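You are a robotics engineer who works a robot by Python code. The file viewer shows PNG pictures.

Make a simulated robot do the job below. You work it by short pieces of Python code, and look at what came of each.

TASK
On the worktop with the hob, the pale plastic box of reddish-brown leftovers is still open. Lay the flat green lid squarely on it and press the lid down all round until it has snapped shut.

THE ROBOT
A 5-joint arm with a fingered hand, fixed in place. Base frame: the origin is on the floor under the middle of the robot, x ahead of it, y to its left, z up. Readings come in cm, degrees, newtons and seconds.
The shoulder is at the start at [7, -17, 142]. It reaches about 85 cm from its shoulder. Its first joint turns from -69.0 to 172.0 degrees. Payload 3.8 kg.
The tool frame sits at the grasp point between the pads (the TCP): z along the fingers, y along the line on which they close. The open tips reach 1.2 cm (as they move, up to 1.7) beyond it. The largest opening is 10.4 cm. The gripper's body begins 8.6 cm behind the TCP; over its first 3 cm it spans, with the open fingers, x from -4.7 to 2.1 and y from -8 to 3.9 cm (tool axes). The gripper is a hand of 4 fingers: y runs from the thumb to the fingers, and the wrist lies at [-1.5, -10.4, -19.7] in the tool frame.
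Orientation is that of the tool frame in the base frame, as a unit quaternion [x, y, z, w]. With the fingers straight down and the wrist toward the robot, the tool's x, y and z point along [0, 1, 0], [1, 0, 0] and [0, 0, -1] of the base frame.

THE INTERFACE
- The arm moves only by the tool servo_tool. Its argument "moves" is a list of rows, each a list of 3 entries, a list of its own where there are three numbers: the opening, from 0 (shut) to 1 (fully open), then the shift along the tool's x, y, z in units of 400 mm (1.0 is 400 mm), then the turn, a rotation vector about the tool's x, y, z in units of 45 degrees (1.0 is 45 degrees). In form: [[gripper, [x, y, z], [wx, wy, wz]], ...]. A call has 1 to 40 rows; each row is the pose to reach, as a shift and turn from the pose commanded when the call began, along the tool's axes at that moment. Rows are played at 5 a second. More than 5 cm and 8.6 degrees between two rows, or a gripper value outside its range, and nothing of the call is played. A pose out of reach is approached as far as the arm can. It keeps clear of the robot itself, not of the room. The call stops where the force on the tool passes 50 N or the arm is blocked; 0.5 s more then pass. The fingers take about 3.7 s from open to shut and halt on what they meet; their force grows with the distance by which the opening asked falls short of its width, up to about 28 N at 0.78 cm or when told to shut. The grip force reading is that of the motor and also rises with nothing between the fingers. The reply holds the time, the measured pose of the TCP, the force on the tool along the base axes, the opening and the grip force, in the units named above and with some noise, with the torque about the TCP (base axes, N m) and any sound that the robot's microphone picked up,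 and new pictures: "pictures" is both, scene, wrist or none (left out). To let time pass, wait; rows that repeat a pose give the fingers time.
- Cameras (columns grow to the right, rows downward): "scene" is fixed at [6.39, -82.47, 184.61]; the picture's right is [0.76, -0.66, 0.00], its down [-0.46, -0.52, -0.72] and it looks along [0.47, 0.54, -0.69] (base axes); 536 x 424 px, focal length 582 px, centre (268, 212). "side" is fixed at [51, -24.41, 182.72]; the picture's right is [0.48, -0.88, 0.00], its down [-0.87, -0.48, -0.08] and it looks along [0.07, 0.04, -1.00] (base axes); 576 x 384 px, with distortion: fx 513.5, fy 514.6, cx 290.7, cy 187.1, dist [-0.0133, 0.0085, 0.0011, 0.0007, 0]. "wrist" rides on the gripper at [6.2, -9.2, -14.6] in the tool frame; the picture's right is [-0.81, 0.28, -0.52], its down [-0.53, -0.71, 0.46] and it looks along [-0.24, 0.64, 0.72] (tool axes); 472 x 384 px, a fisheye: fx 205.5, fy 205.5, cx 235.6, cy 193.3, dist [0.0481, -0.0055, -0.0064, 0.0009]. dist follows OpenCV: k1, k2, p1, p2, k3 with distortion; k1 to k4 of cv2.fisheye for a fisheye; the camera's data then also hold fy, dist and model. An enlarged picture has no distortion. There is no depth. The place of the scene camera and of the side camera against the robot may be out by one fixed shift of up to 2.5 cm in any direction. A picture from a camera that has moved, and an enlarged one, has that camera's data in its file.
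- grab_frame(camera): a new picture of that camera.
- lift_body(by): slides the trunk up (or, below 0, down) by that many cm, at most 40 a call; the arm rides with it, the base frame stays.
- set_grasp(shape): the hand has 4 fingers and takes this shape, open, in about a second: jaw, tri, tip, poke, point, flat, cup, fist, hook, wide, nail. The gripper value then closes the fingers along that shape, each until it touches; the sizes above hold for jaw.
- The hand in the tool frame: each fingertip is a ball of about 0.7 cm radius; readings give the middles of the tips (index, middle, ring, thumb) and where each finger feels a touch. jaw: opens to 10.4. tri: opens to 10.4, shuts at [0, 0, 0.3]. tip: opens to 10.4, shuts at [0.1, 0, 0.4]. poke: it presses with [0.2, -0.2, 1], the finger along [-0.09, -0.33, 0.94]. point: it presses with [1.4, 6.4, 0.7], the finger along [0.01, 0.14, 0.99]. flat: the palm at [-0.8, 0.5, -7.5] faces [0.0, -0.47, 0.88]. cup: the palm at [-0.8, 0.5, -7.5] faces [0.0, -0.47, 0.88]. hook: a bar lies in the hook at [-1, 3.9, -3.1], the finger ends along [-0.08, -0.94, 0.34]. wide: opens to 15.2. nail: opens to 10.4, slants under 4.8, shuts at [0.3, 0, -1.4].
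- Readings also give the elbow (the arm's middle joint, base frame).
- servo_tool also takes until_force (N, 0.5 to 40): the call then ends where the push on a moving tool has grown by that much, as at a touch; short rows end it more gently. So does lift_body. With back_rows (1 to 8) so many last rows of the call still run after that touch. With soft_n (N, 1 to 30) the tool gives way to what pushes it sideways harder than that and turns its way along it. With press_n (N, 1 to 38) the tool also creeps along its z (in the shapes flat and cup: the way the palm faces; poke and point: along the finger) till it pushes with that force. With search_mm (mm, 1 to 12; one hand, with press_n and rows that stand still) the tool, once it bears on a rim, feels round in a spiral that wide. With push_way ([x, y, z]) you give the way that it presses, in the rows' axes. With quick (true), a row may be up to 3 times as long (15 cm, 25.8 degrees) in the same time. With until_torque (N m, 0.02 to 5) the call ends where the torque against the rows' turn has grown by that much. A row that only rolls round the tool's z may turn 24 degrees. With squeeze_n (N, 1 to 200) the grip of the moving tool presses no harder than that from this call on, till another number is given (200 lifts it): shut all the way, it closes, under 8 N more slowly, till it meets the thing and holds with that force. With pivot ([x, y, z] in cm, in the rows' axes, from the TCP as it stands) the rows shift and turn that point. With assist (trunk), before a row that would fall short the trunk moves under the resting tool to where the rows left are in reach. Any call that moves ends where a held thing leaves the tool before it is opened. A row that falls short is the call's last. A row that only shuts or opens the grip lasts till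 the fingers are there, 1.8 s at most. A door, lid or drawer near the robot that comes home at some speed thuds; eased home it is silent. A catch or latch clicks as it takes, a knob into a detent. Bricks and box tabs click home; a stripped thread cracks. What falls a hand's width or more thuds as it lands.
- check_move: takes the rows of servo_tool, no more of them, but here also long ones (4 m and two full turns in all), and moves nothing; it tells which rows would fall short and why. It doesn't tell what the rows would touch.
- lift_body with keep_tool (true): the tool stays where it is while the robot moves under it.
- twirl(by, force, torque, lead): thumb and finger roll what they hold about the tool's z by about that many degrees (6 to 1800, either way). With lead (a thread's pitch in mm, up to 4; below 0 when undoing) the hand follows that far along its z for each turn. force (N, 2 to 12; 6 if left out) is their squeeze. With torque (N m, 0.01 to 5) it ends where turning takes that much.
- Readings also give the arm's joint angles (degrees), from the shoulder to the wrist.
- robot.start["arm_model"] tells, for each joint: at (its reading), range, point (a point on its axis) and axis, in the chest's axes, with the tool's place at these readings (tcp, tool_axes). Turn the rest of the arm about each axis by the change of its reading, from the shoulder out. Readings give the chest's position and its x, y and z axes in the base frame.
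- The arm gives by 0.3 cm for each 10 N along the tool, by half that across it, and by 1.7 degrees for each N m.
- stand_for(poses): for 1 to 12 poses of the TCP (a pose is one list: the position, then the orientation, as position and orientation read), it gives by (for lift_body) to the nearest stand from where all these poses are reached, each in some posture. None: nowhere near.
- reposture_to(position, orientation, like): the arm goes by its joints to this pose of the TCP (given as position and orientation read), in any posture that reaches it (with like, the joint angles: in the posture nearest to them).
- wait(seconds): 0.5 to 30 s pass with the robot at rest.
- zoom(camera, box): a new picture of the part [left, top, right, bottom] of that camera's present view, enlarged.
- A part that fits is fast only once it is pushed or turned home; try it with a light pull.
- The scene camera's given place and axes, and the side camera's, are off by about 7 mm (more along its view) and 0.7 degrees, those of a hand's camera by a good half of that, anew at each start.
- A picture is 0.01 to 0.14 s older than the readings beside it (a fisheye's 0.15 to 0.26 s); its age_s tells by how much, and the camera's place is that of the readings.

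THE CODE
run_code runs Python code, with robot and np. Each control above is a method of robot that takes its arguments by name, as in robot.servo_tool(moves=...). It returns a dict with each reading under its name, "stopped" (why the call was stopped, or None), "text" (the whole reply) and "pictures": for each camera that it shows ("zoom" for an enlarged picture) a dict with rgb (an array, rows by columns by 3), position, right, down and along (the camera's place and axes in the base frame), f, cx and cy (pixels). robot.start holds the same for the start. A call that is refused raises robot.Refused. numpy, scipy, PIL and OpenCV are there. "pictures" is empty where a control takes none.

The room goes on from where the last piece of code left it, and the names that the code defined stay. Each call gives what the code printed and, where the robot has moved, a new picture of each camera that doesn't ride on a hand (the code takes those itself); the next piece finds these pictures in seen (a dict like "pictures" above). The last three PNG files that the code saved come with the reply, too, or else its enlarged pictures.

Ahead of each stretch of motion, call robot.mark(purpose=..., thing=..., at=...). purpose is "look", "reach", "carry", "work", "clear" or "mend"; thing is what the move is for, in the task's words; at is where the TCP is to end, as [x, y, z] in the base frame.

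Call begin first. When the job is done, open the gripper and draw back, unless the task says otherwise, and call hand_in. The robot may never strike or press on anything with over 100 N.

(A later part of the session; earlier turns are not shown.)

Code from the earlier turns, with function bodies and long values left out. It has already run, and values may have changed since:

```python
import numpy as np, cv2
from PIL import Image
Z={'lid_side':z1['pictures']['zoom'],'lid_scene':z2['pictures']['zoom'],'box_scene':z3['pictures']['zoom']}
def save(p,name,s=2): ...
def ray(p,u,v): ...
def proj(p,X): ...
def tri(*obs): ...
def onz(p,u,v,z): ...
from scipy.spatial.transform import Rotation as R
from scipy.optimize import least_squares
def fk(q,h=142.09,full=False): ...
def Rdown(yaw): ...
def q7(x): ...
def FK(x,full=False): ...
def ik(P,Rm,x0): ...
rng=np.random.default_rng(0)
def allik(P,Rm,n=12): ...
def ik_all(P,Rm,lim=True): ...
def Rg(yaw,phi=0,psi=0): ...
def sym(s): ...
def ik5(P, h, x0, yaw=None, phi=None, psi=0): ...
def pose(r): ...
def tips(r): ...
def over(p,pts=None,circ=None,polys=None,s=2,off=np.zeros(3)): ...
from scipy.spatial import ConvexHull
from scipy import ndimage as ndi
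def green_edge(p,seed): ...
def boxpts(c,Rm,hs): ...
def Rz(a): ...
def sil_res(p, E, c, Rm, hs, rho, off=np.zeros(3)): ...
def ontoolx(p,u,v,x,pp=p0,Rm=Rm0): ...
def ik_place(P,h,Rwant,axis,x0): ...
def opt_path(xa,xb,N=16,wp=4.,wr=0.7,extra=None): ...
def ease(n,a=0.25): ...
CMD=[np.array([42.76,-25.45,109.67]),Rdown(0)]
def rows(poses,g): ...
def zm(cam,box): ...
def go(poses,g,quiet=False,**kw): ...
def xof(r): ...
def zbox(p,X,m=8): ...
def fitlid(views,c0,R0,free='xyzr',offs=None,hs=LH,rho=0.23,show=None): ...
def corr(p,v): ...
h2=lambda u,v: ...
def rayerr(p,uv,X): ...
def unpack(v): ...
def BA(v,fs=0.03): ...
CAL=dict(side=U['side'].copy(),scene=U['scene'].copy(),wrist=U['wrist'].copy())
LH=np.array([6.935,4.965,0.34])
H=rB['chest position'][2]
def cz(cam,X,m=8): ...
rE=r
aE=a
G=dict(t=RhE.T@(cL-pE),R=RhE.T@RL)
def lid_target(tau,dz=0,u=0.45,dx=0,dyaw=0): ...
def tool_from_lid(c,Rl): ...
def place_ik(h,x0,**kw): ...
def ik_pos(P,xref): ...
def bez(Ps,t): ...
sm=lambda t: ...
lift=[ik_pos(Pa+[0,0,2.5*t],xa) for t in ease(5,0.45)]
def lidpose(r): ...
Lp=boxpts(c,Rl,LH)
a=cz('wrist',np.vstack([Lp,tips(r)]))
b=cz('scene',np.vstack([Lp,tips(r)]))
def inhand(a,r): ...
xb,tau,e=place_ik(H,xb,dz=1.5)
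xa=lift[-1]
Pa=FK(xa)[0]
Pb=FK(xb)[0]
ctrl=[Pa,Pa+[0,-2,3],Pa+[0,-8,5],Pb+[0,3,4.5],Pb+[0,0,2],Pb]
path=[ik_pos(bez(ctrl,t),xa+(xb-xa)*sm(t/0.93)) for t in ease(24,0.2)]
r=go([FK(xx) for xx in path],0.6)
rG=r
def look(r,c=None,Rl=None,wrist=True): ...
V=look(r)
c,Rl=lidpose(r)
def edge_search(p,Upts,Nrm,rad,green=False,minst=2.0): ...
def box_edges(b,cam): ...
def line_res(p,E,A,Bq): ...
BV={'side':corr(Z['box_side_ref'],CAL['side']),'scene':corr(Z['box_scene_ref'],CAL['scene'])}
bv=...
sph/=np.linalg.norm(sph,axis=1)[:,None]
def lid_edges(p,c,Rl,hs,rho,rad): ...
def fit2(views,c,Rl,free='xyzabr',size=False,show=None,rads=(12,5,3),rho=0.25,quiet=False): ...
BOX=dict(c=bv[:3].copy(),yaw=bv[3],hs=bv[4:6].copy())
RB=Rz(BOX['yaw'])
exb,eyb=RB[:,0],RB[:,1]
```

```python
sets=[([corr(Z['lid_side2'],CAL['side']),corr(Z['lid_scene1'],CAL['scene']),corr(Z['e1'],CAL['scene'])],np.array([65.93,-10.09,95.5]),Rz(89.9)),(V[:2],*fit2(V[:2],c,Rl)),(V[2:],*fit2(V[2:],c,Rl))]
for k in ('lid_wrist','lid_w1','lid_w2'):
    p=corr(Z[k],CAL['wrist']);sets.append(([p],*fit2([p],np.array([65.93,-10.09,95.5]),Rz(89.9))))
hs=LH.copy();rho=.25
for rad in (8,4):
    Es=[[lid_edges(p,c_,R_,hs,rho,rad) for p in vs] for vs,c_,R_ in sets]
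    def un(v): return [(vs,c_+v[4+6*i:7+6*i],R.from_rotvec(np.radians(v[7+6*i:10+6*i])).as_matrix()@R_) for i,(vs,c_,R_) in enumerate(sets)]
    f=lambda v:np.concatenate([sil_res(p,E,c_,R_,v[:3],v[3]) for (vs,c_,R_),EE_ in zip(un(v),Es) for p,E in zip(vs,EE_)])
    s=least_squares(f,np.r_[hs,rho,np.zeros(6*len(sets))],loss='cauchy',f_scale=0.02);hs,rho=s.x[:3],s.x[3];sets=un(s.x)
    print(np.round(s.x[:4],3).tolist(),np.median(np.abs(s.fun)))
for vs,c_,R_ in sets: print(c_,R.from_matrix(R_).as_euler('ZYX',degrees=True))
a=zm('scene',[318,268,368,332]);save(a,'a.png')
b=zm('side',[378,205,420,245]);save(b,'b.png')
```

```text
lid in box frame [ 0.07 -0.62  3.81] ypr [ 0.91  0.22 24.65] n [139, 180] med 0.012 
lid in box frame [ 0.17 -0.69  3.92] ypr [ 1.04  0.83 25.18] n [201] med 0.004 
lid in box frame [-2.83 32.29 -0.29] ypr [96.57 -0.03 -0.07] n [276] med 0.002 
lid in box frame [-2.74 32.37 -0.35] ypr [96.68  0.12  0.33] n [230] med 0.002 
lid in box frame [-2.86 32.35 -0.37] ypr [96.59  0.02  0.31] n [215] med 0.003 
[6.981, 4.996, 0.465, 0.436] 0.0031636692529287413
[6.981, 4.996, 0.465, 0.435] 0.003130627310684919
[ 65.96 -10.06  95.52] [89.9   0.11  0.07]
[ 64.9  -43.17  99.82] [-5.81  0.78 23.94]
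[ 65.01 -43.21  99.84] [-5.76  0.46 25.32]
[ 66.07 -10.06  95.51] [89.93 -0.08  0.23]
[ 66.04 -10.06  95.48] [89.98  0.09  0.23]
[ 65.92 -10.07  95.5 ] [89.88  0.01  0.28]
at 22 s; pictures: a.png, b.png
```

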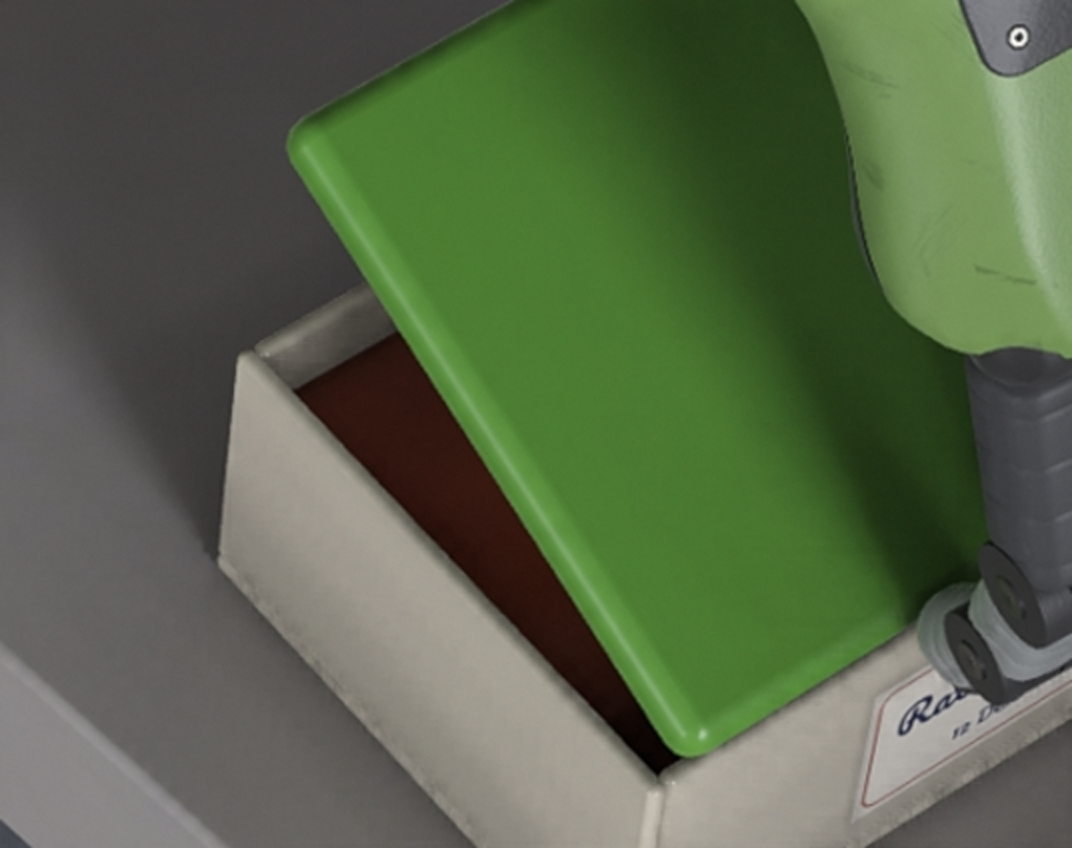

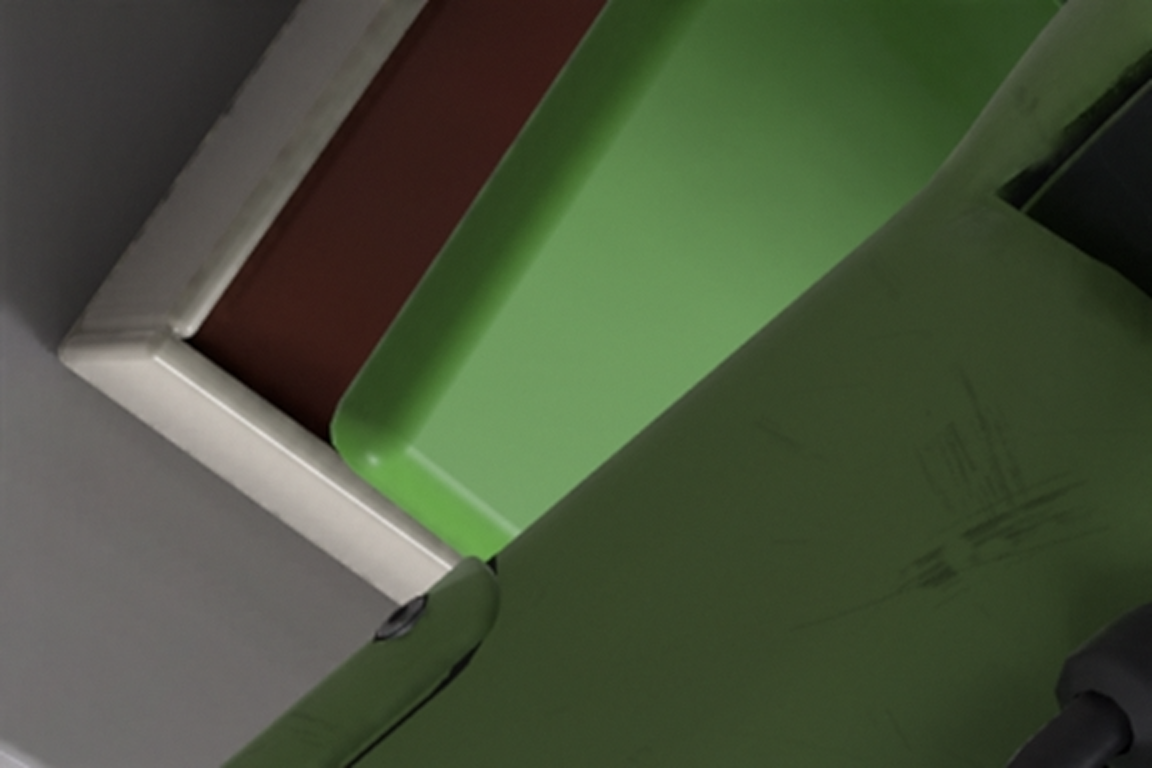

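```python
LH=np.array([6.98,4.995,0.48]);RHO=0.445
def meas(V,c,Rl,free='xyzabr',**kw):
    c,Rl=fit2(V,c,Rl,free,rho=RHO,**kw)
    E=np.array([RB.T@(c+Rl@[sx*LH[0],-LH[1],-0.5]-BOX['c']) for sx in (-1,1)])
    print('   low edge ends (box frame)',E.ravel(),'wall y',-round(BOX['hs'][1],2))
    return c,Rl
c1,R1=meas(V[:2],c,Rl);c2,R2=meas(V[2:],c,Rl)
Rm_=R.from_matrix([R1,R2]).mean([0.7,0.3]).as_matrix()
c1,R1=meas(V[:2],c1,Rm_,'xyz')
Gtrue=dict(t=pose(rG)[1].T@(c1-pose(rG)[0]),R=pose(rG)[1].T@R1)
G=dict(t=CMD[1].T@(c1-CMD[0]),R=CMD[1].T@R1)
xc,tau,e=place_ik(H,xb,dz=0.25,u=0.3);print(xc,tau,FK(xc)[0]-CMD[0])
path=[xb+(xc-xb)*t for t in ease(5,0.4)]
r=go([FK(xx) for xx in path],0.6);rH=r
V=look(r);c,Rl=lid_target(tau,dz=0.25,u=0.3);print('want',RB.T@(c-BOX['c']))
c1,R1=meas(V[:2],c,Rl);c2,R2=meas(V[2:],c,Rl)
```

```text
lid in box frame [ 0.04 -0.67  3.85] ypr [ 0.9   0.82 23.96] n [137, 179] med 0.006 
   low edge ends (box frame) [-6.91 -5.14  1.46  7.05 -4.92  1.26] wall y -4.57
lid in box frame [ 0.15 -0.69  3.86] ypr [ 0.94  0.44 25.38] n [201] med 0.003 
   low edge ends (box frame) [-6.78 -5.1   1.32  7.18 -4.87  1.22] wall y -4.57
lid in box frame [ 0.05 -0.66  3.83] ypr [ 0.92  0.71 24.39] n [138, 179] med 0.010 
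   low edge ends (box frame) [-6.89 -5.11  1.4   7.07 -4.89  1.22] wall y -4.57
[ 58.54  24.23  36.11 -88.45  81.33 134.19] 23.90134350543788 [-0.05  0.19 -1.23]
time_s: 23.4
position: [65.01, -43.65, 99.13]
orientation: [0.975, -0.08, 0.074, -0.193]
force: [0.1, -0.2, 0.0]
torque: [-0.02, -0.01, -0.02]
opening: 9.42
gripper_force: 9.3
shape: wide
fingertips: [[0.57, 5.33, 0.51], [-1.13, 5.4, 0.39], [-2.68, 5.35, 0.0], [0.03, -5.69, 0.26]]
touch: [[0.61, 4.83, 0.6], [-1.12, 4.79, 0.35], [-2.84, 4.94, 0.08], [-0.03, -5.2, 0.3]]
joint angles: [58.1, 24.3, 0.0, 37.1, 0.0, -88.9, 81.4]
elbow: [34.82, -30.99, 120.14]
joints allow a turn about the tool's z of: [0.0, 0.0]
trunk travel left (down, up): [-79.5, 14.5]
chest position: [0.04, 0.01, 134.19]
chest axes: [[1.0, 0.0, -0.0001], [0.0, 1.0, 0.0002], [0.0001, -0.0002, 1.0]]
miss [-0.11 -0.22  0.01] [-0.41 -0.09 -0.11] None
want [-0.   -0.47  2.59]
lid in box frame [-0.02 -0.5   2.59] ypr [-0.04  0.17 23.43] n [143, 189] med 0.007 
   low edge ends (box frame) [-7.01 -4.88  0.17  6.95 -4.88  0.13] wall y -4.57
lid in box frame [ 0.02 -0.43  2.49] ypr [-0.   -0.14 25.05] n [181] med 0.003 
   low edge ends (box frame) [-6.95 -4.74 -0.1   7.01 -4.74 -0.06] wall y -4.57
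at 23 s; pictures: scene, side, a.png, b.png, c.png
```

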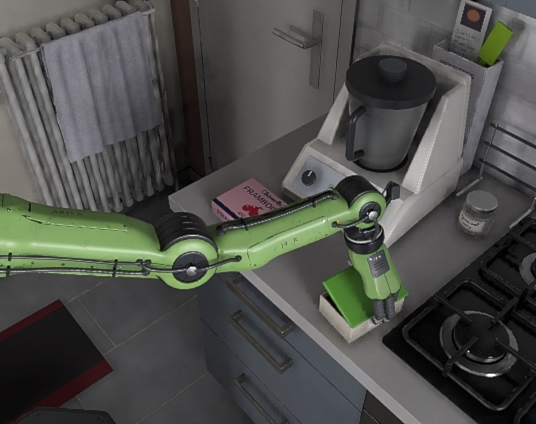

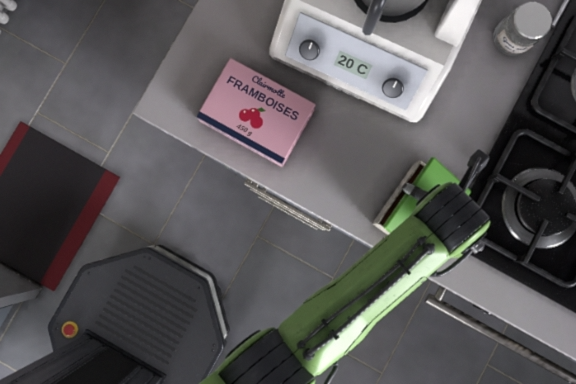

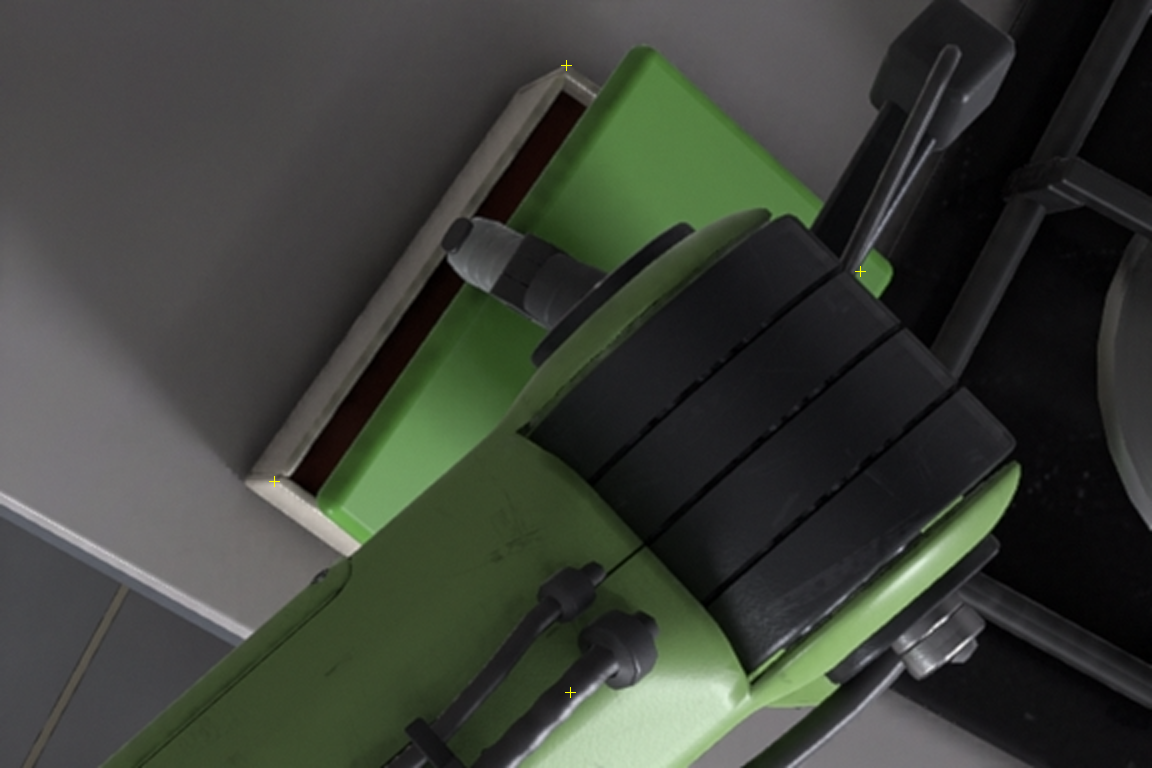

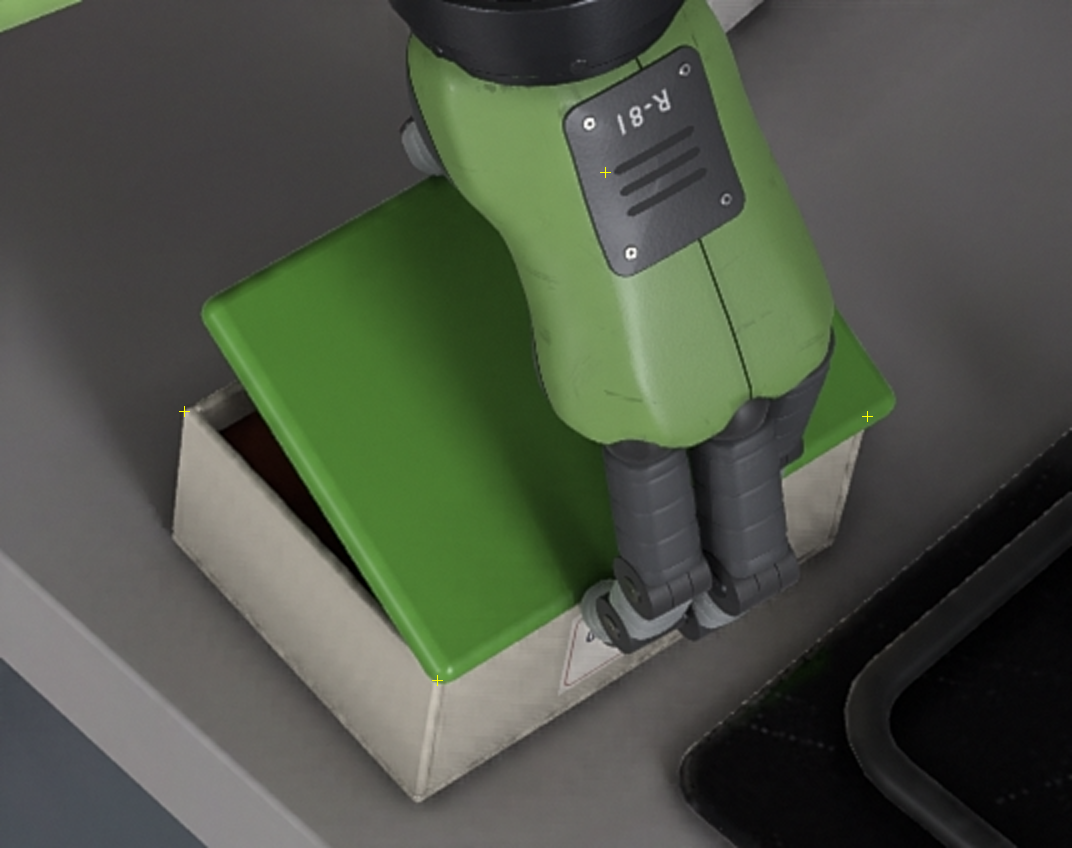

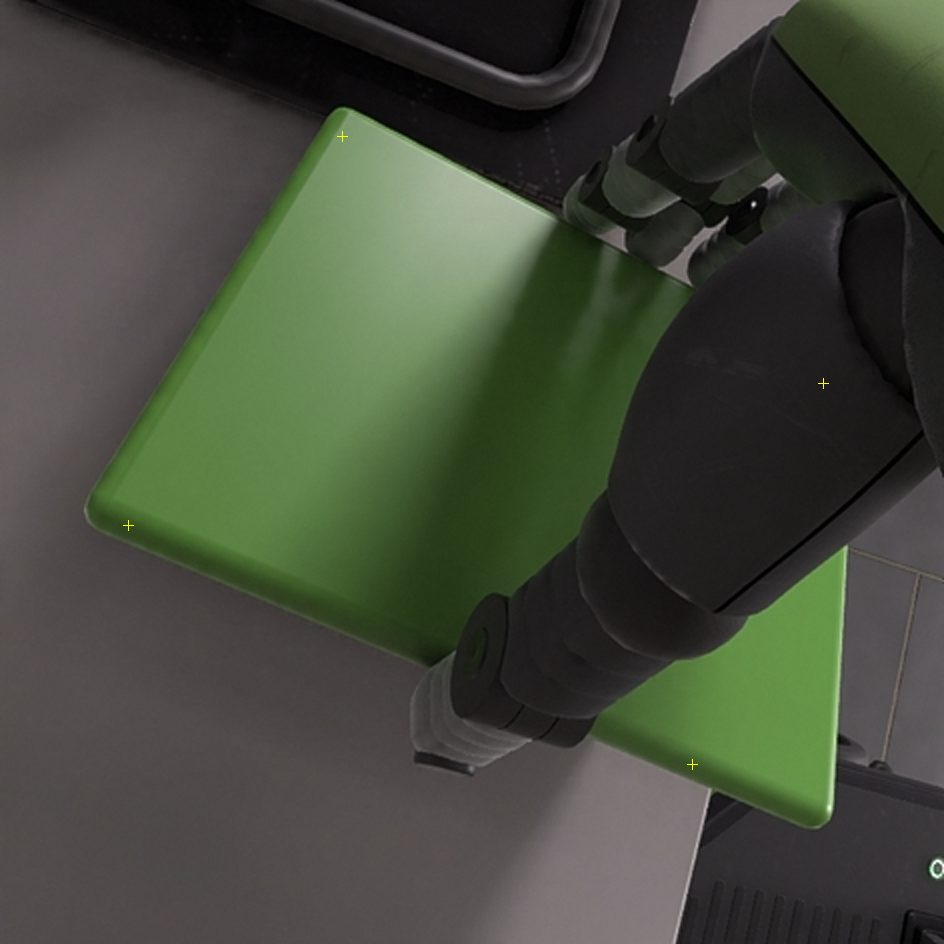

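```python
P0c,R0c=CMD[0].copy(),CMD[1].copy()
def arc(t0,t1):
    f=lambda t:np.array([9.7*np.cos(np.radians(t))-np.sin(np.radians(t)),9.7*np.sin(np.radians(t))+np.cos(np.radians(t))])
    d=f(t1)-f(t0);return eyb*d[0]+np.array([0,0,d[1]])
sh=[np.array([0,0,-.12]),np.array([0,0,-.25])]+[np.array([0,0,-.25])+arc(24,t) for t in np.linspace(23,17.5,6)]
poses=[];x=xc
for d in sh:
    x,t_,e=ik_place(P0c+d,H,R0c,exb,x);poses.append(FK(x))
xd_=x;print(t_)
r=go(poses,0.57,squeeze_n=3,until_force=10);rI=r
V=look(r);c,Rl=lid_target(18,dz=0,u=0.3)
c1,R1=meas(V[:2],c,Rl,rads=(20,6,3));c2,R2=meas(V[2:],c1,R1)
```

```text
0.2229364041770207
time_s: 25.3
position: [64.98, -43.34, 98.35]
orientation: [0.975, -0.079, 0.076, -0.194]
force: [0.4, -2.3, 7.3]
torque: [-0.34, 0.06, -0.02]
opening: 9.43
gripper_force: 3.1
shape: wide
fingertips: [[0.71, 5.55, 0.39], [-1.16, 5.61, 0.37], [-2.61, 5.5, -0.01], [0.0, -5.73, 0.11]]
touch: [[0.73, 4.81, -0.09], -, [-2.71, 4.89, 0.11], [0.07, -5.21, 0.23]]
joint angles: [57.4, 24.0, 0.0, 36.7, 0.0, -87.6, 81.9]
elbow: [34.64, -30.81, 120.19]
joints allow a turn about the tool's z of: [0.0, 0.0]
trunk travel left (down, up): [-79.5, 14.5]
chest position: [-0.1, 0.05, 134.32]
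chest axes: [[1.0, -0.0002, 0.0011], [0.0002, 1.0, 0.0], [-0.0011, 0.0, 1.0]]
miss [-0.2  -0.4   0.47] [-0.54 -0.32 -0.03] None
lid in box frame [-0.11 -0.48  2.09] ypr [ 0.27 -0.08 19.68] n [149, 201] med 0.006 
   low edge ends (box frame) [-7.06 -5.05 -0.07  6.9  -4.98 -0.05] wall y -4.57
lid in box frame [ 0.01 -0.34  2.17] ypr [ 0.16 -0.54 21.73] n [191] med 0.003 
   low edge ends (box frame) [-6.93 -4.81 -0.21  7.03 -4.77 -0.08] wall y -4.57
at 25 s; pictures: scene, side, a.png, b.png, c.png
```

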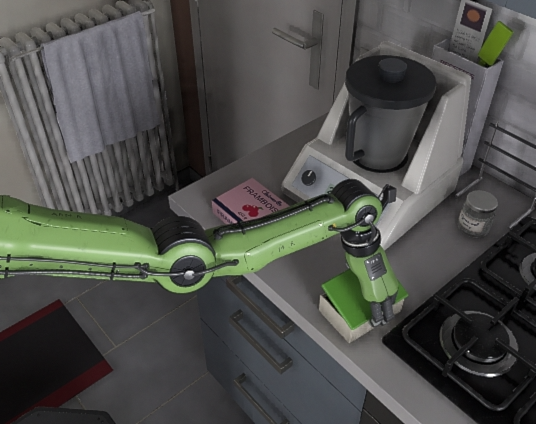

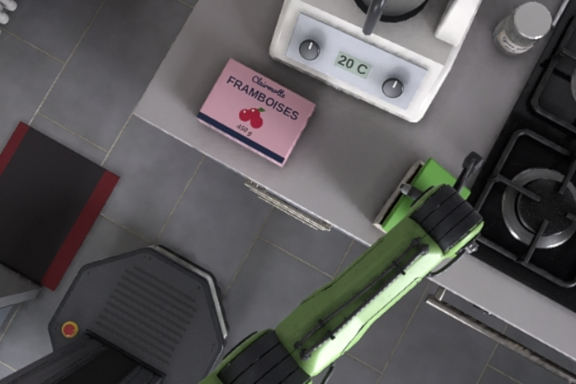

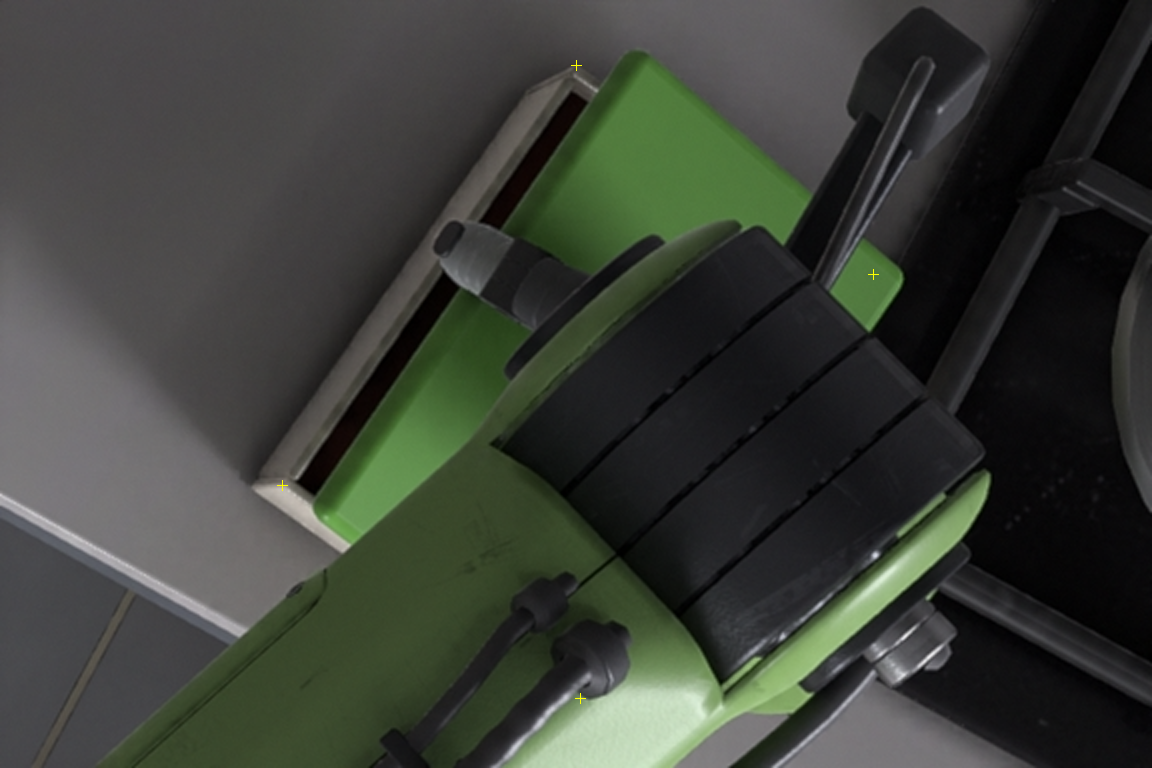

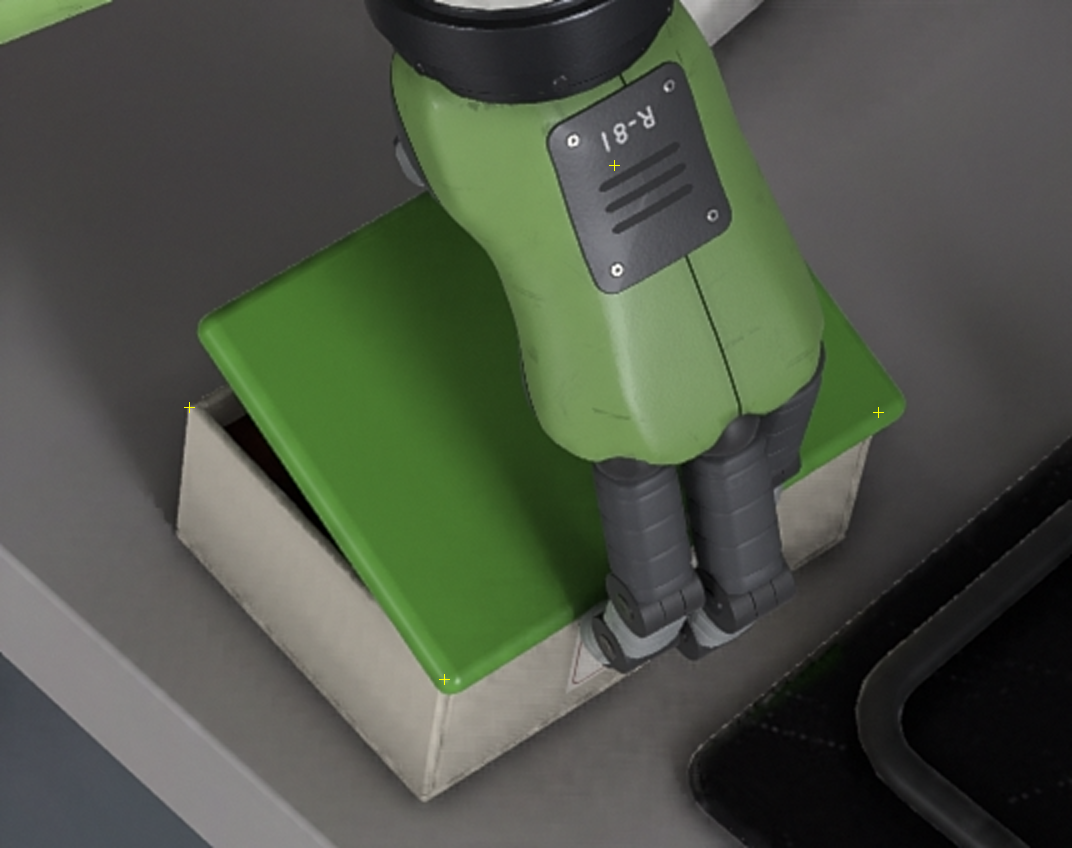

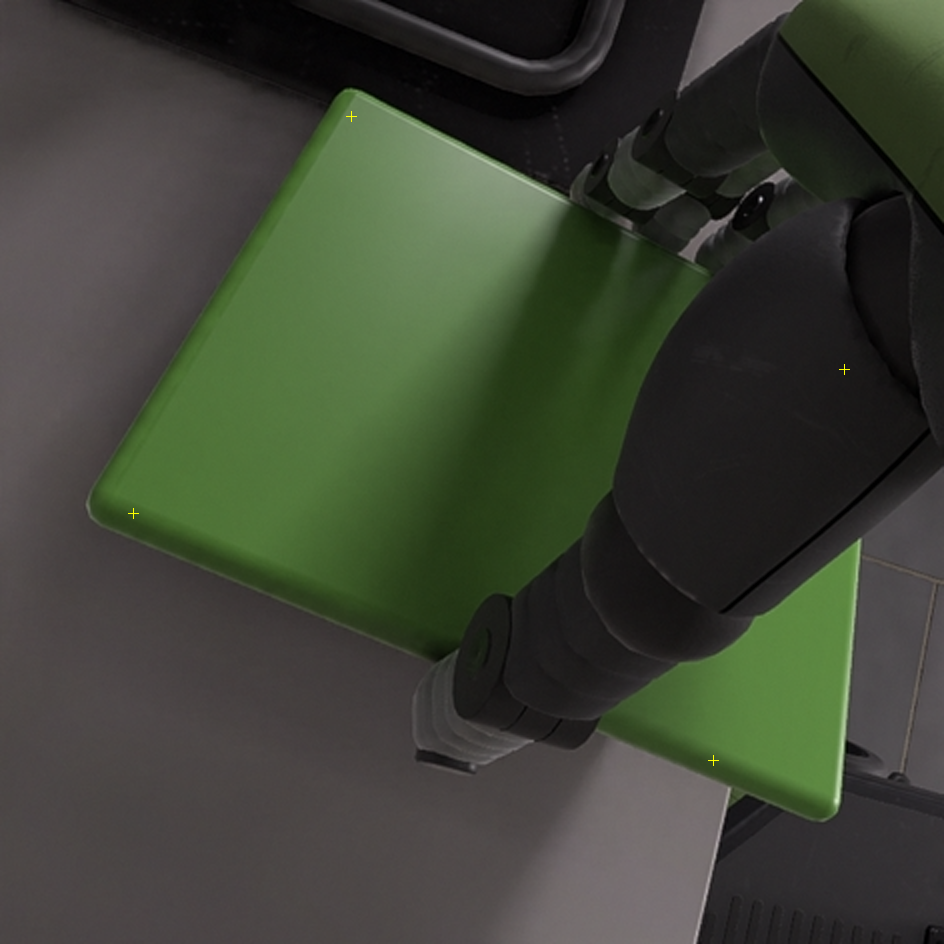

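```python
print((tips(rI)-BOX['c'])@RB)
poses=[];x=xd_
for t in (17.1,16.7,16.3):
    x,t_,e=ik_place(P0c+np.array([0,0,-.25])+arc(24,t),H,R0c,exb,x);poses.append(FK(x))
xd_=x
r=go(poses,0.57,squeeze_n=1.2);rJ=r
print((tips(r)-BOX['c'])@RB)
V=look(r);c,Rl=lid_target(17,dz=0,u=0.4)
c1,R1=meas(V[:2],c,Rl,rads=(20,6,3));c2,R2=meas(V[2:],c1,R1)
```

```text
[[ 0.8  -5.83 -0.06]
 [-1.06 -5.77 -0.28]
 [-2.55 -5.71 -0.06]
 [ 0.25  4.49  4.52]]
time_s: 26.4
position: [64.98, -43.17, 97.94]
orientation: [0.975, -0.079, 0.074, -0.195]
force: [0.2, -1.3, 3.3]
torque: [-0.17, -0.02, -0.02]
opening: 9.57
gripper_force: 0.9
shape: wide
fingertips: [[0.58, 5.73, 0.24], [-1.09, 5.71, 0.39], [-2.82, 5.48, 0.04], [0.0, -5.73, 0.11]]
touch: [[0.62, 4.89, -0.62], -, [-2.74, 5.05, -0.21], [-0.04, -5.1, 0.28]]
joint angles: [57.3, 23.8, 0.0, 36.2, 0.0, -87.3, 82.0]
elbow: [34.62, -30.63, 119.99]
joints allow a turn about the tool's z of: [0.0, 0.0]
trunk travel left (down, up): [-79.5, 14.5]
chest position: [-0.05, 0.05, 134.31]
chest axes: [[1.0, 0.0002, 0.0006], [-0.0002, 1.0, -0.0001], [-0.0006, 0.0001, 1.0]]
miss [-0.21 -0.31  0.25] [-0.45 -0.1   0.02] None
[[ 0.62 -5.87 -0.43]
 [-1.02 -5.68 -0.75]
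 [-2.77 -5.49 -0.53]
 [ 0.23  4.66  4.12]]
lid in box frame [-0.14 -0.36  1.83] ypr [ 0.33 -0.07 16.57] n [153, 202] med 0.005 
   low edge ends (box frame) [-7.09 -5.04 -0.08  6.87 -4.96 -0.06] wall y -4.57
lid in box frame [-0.11 -0.22  1.93] ypr [ 0.32 -0.77 18.21] n [189] med 0.003 
   low edge ends (box frame) [-7.03 -4.85 -0.2   6.93 -4.77 -0.01] wall y -4.57
at 26 s; pictures: scene, side, a.png, b.png, c.png
```

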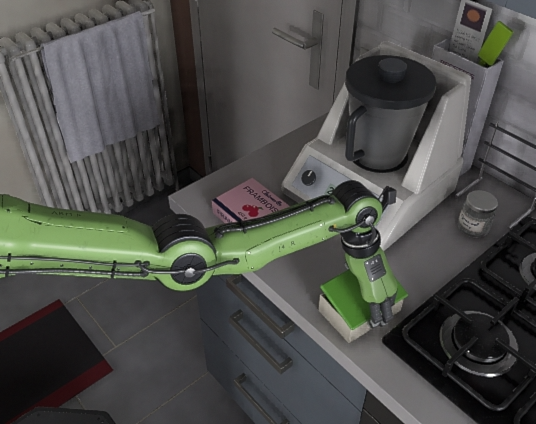

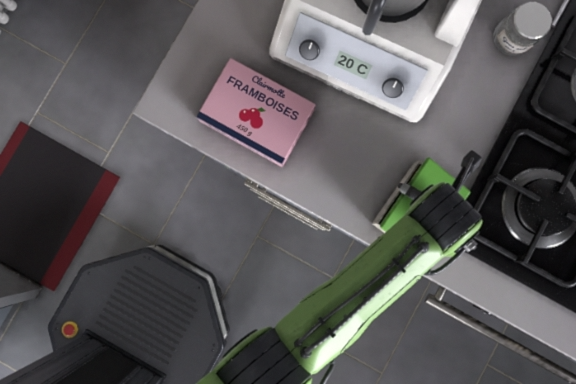

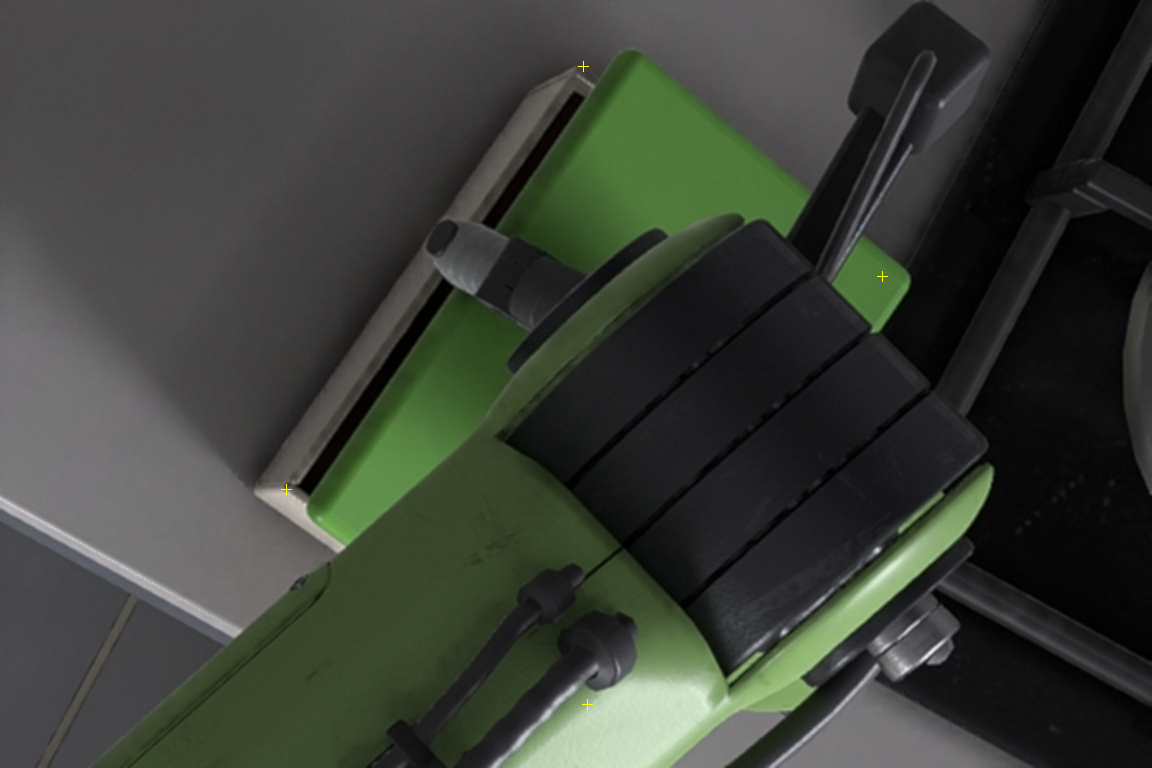

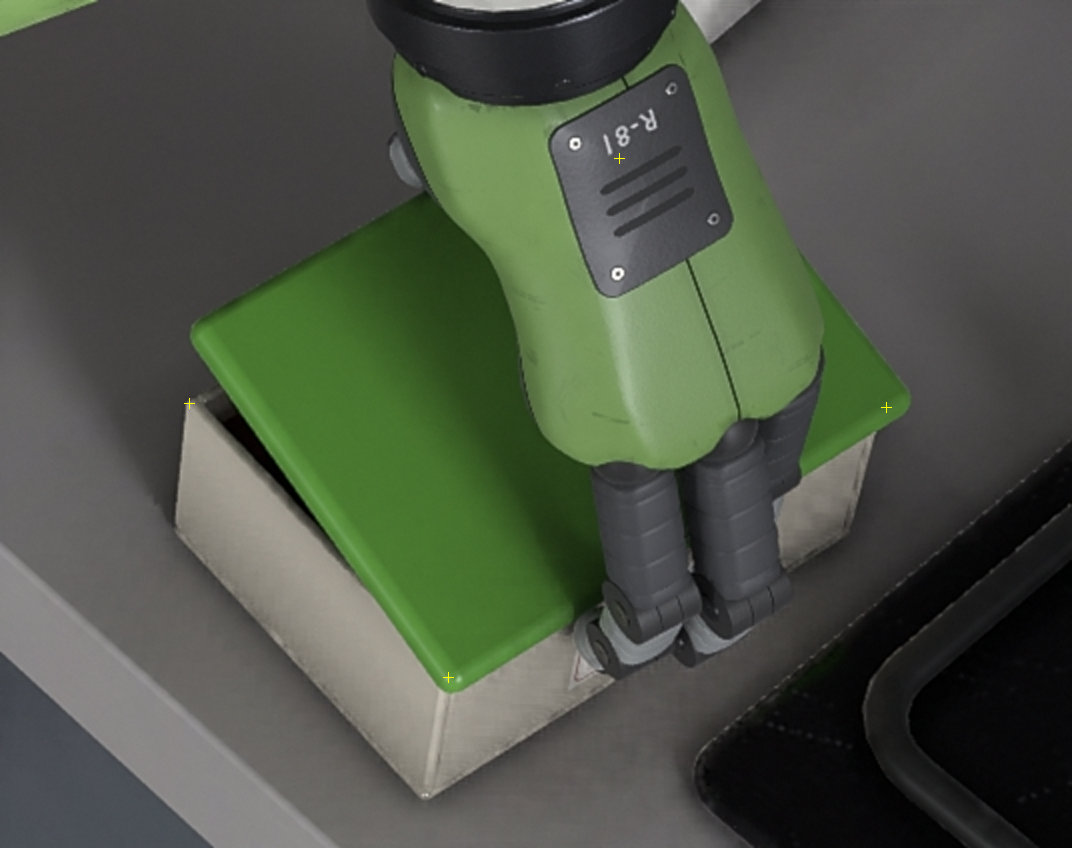

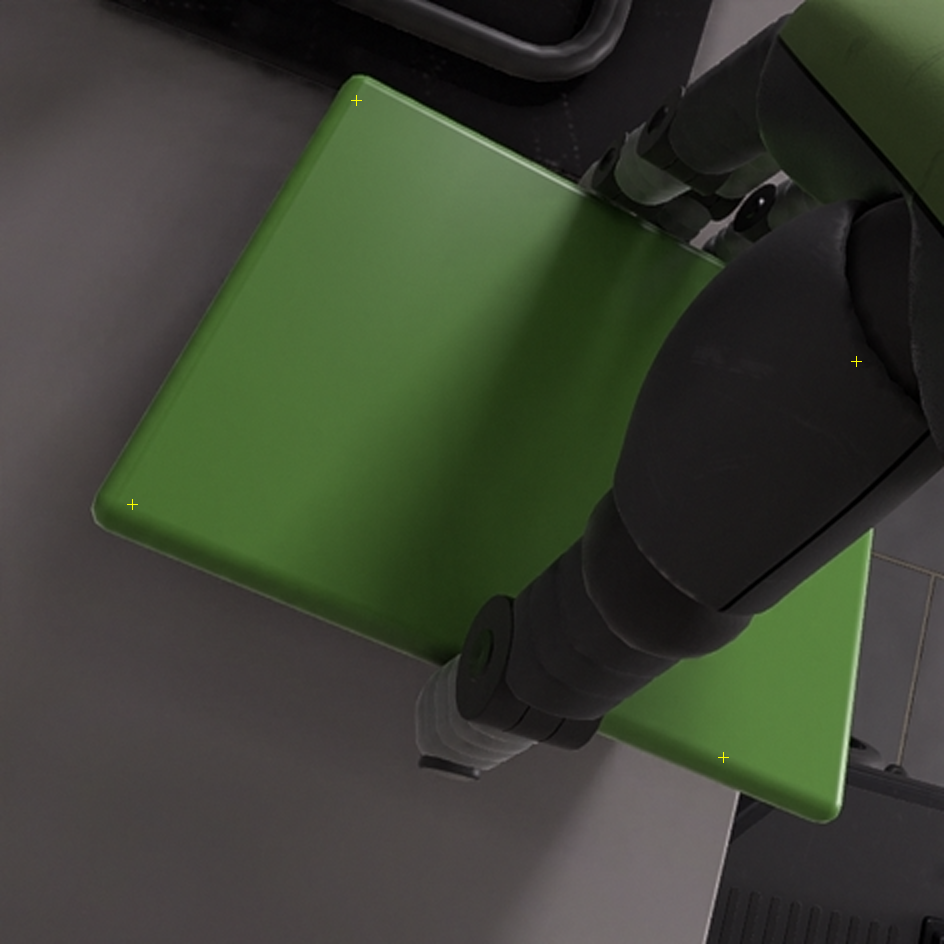

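```python
r=go([(CMD[0],CMD[1])]*2,[10.1/15.05,11.0/15.05]);rK=r
print((tips(r)-BOX['c'])@RB)
c,Rl=BOX['c']+[0,0,.5],RB
V=look(r,c,Rl)
c1,R1=meas(V[:2],c,Rl,rads=(20,6,3));c2,R2=meas(V[2:],c1,R1)
```

```text
time_s: 28.5
position: [64.99, -43.2, 97.91]
orientation: [0.975, -0.08, 0.074, -0.195]
force: [0.5, 0.0, 0.5]
mean force: [0.0, -0.24, 0.55]
torque: [-0.03, -0.03, -0.03]
opening: 10.88
gripper_force: 0.1
shape: wide
fingertips: [[0.61, 5.79, 0.28], [-1.16, 6.27, 0.19], [-2.73, 6.41, -0.18], [-0.06, -6.32, 0.07]]
joint angles: [57.1, 23.8, 0.0, 36.6, 0.0, -87.5, 82.0]
elbow: [34.62, -30.63, 119.99]
joints allow a turn about the tool's z of: [0.0, 0.0]
trunk travel left (down, up): [-79.5, 14.5]
chest position: [0.02, 0.02, 134.18]
chest axes: [[1.0, 0.0, -0.0001], [0.0, 1.0, 0.0002], [0.0001, -0.0002, 1.0]]
miss [-0.2  -0.34  0.22] [-0.44 -0.07 -0.09] None
[[ 0.66 -5.94 -0.51]
 [-1.12 -6.3  -0.82]
 [-2.73 -6.46 -0.71]
 [ 0.2   5.16  4.35]]
lid in box frame [-0.09  0.07  0.72] ypr [-0.21  0.11 -0.43] n [149, 212] med 0.004 
   low edge ends (box frame) [-7.09 -4.9   0.27  6.87 -4.95  0.24] wall y -4.57
lid in box frame [-0.04  0.19  0.66] ypr [-0.04  0.36  0.81] n [193] med 0.002 
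   low edge ends (box frame) [-7.02 -4.79  0.14  6.94 -4.8   0.05] wall y -4.57
at 29 s; pictures: scene, side, a.png, b.png, c.png
```

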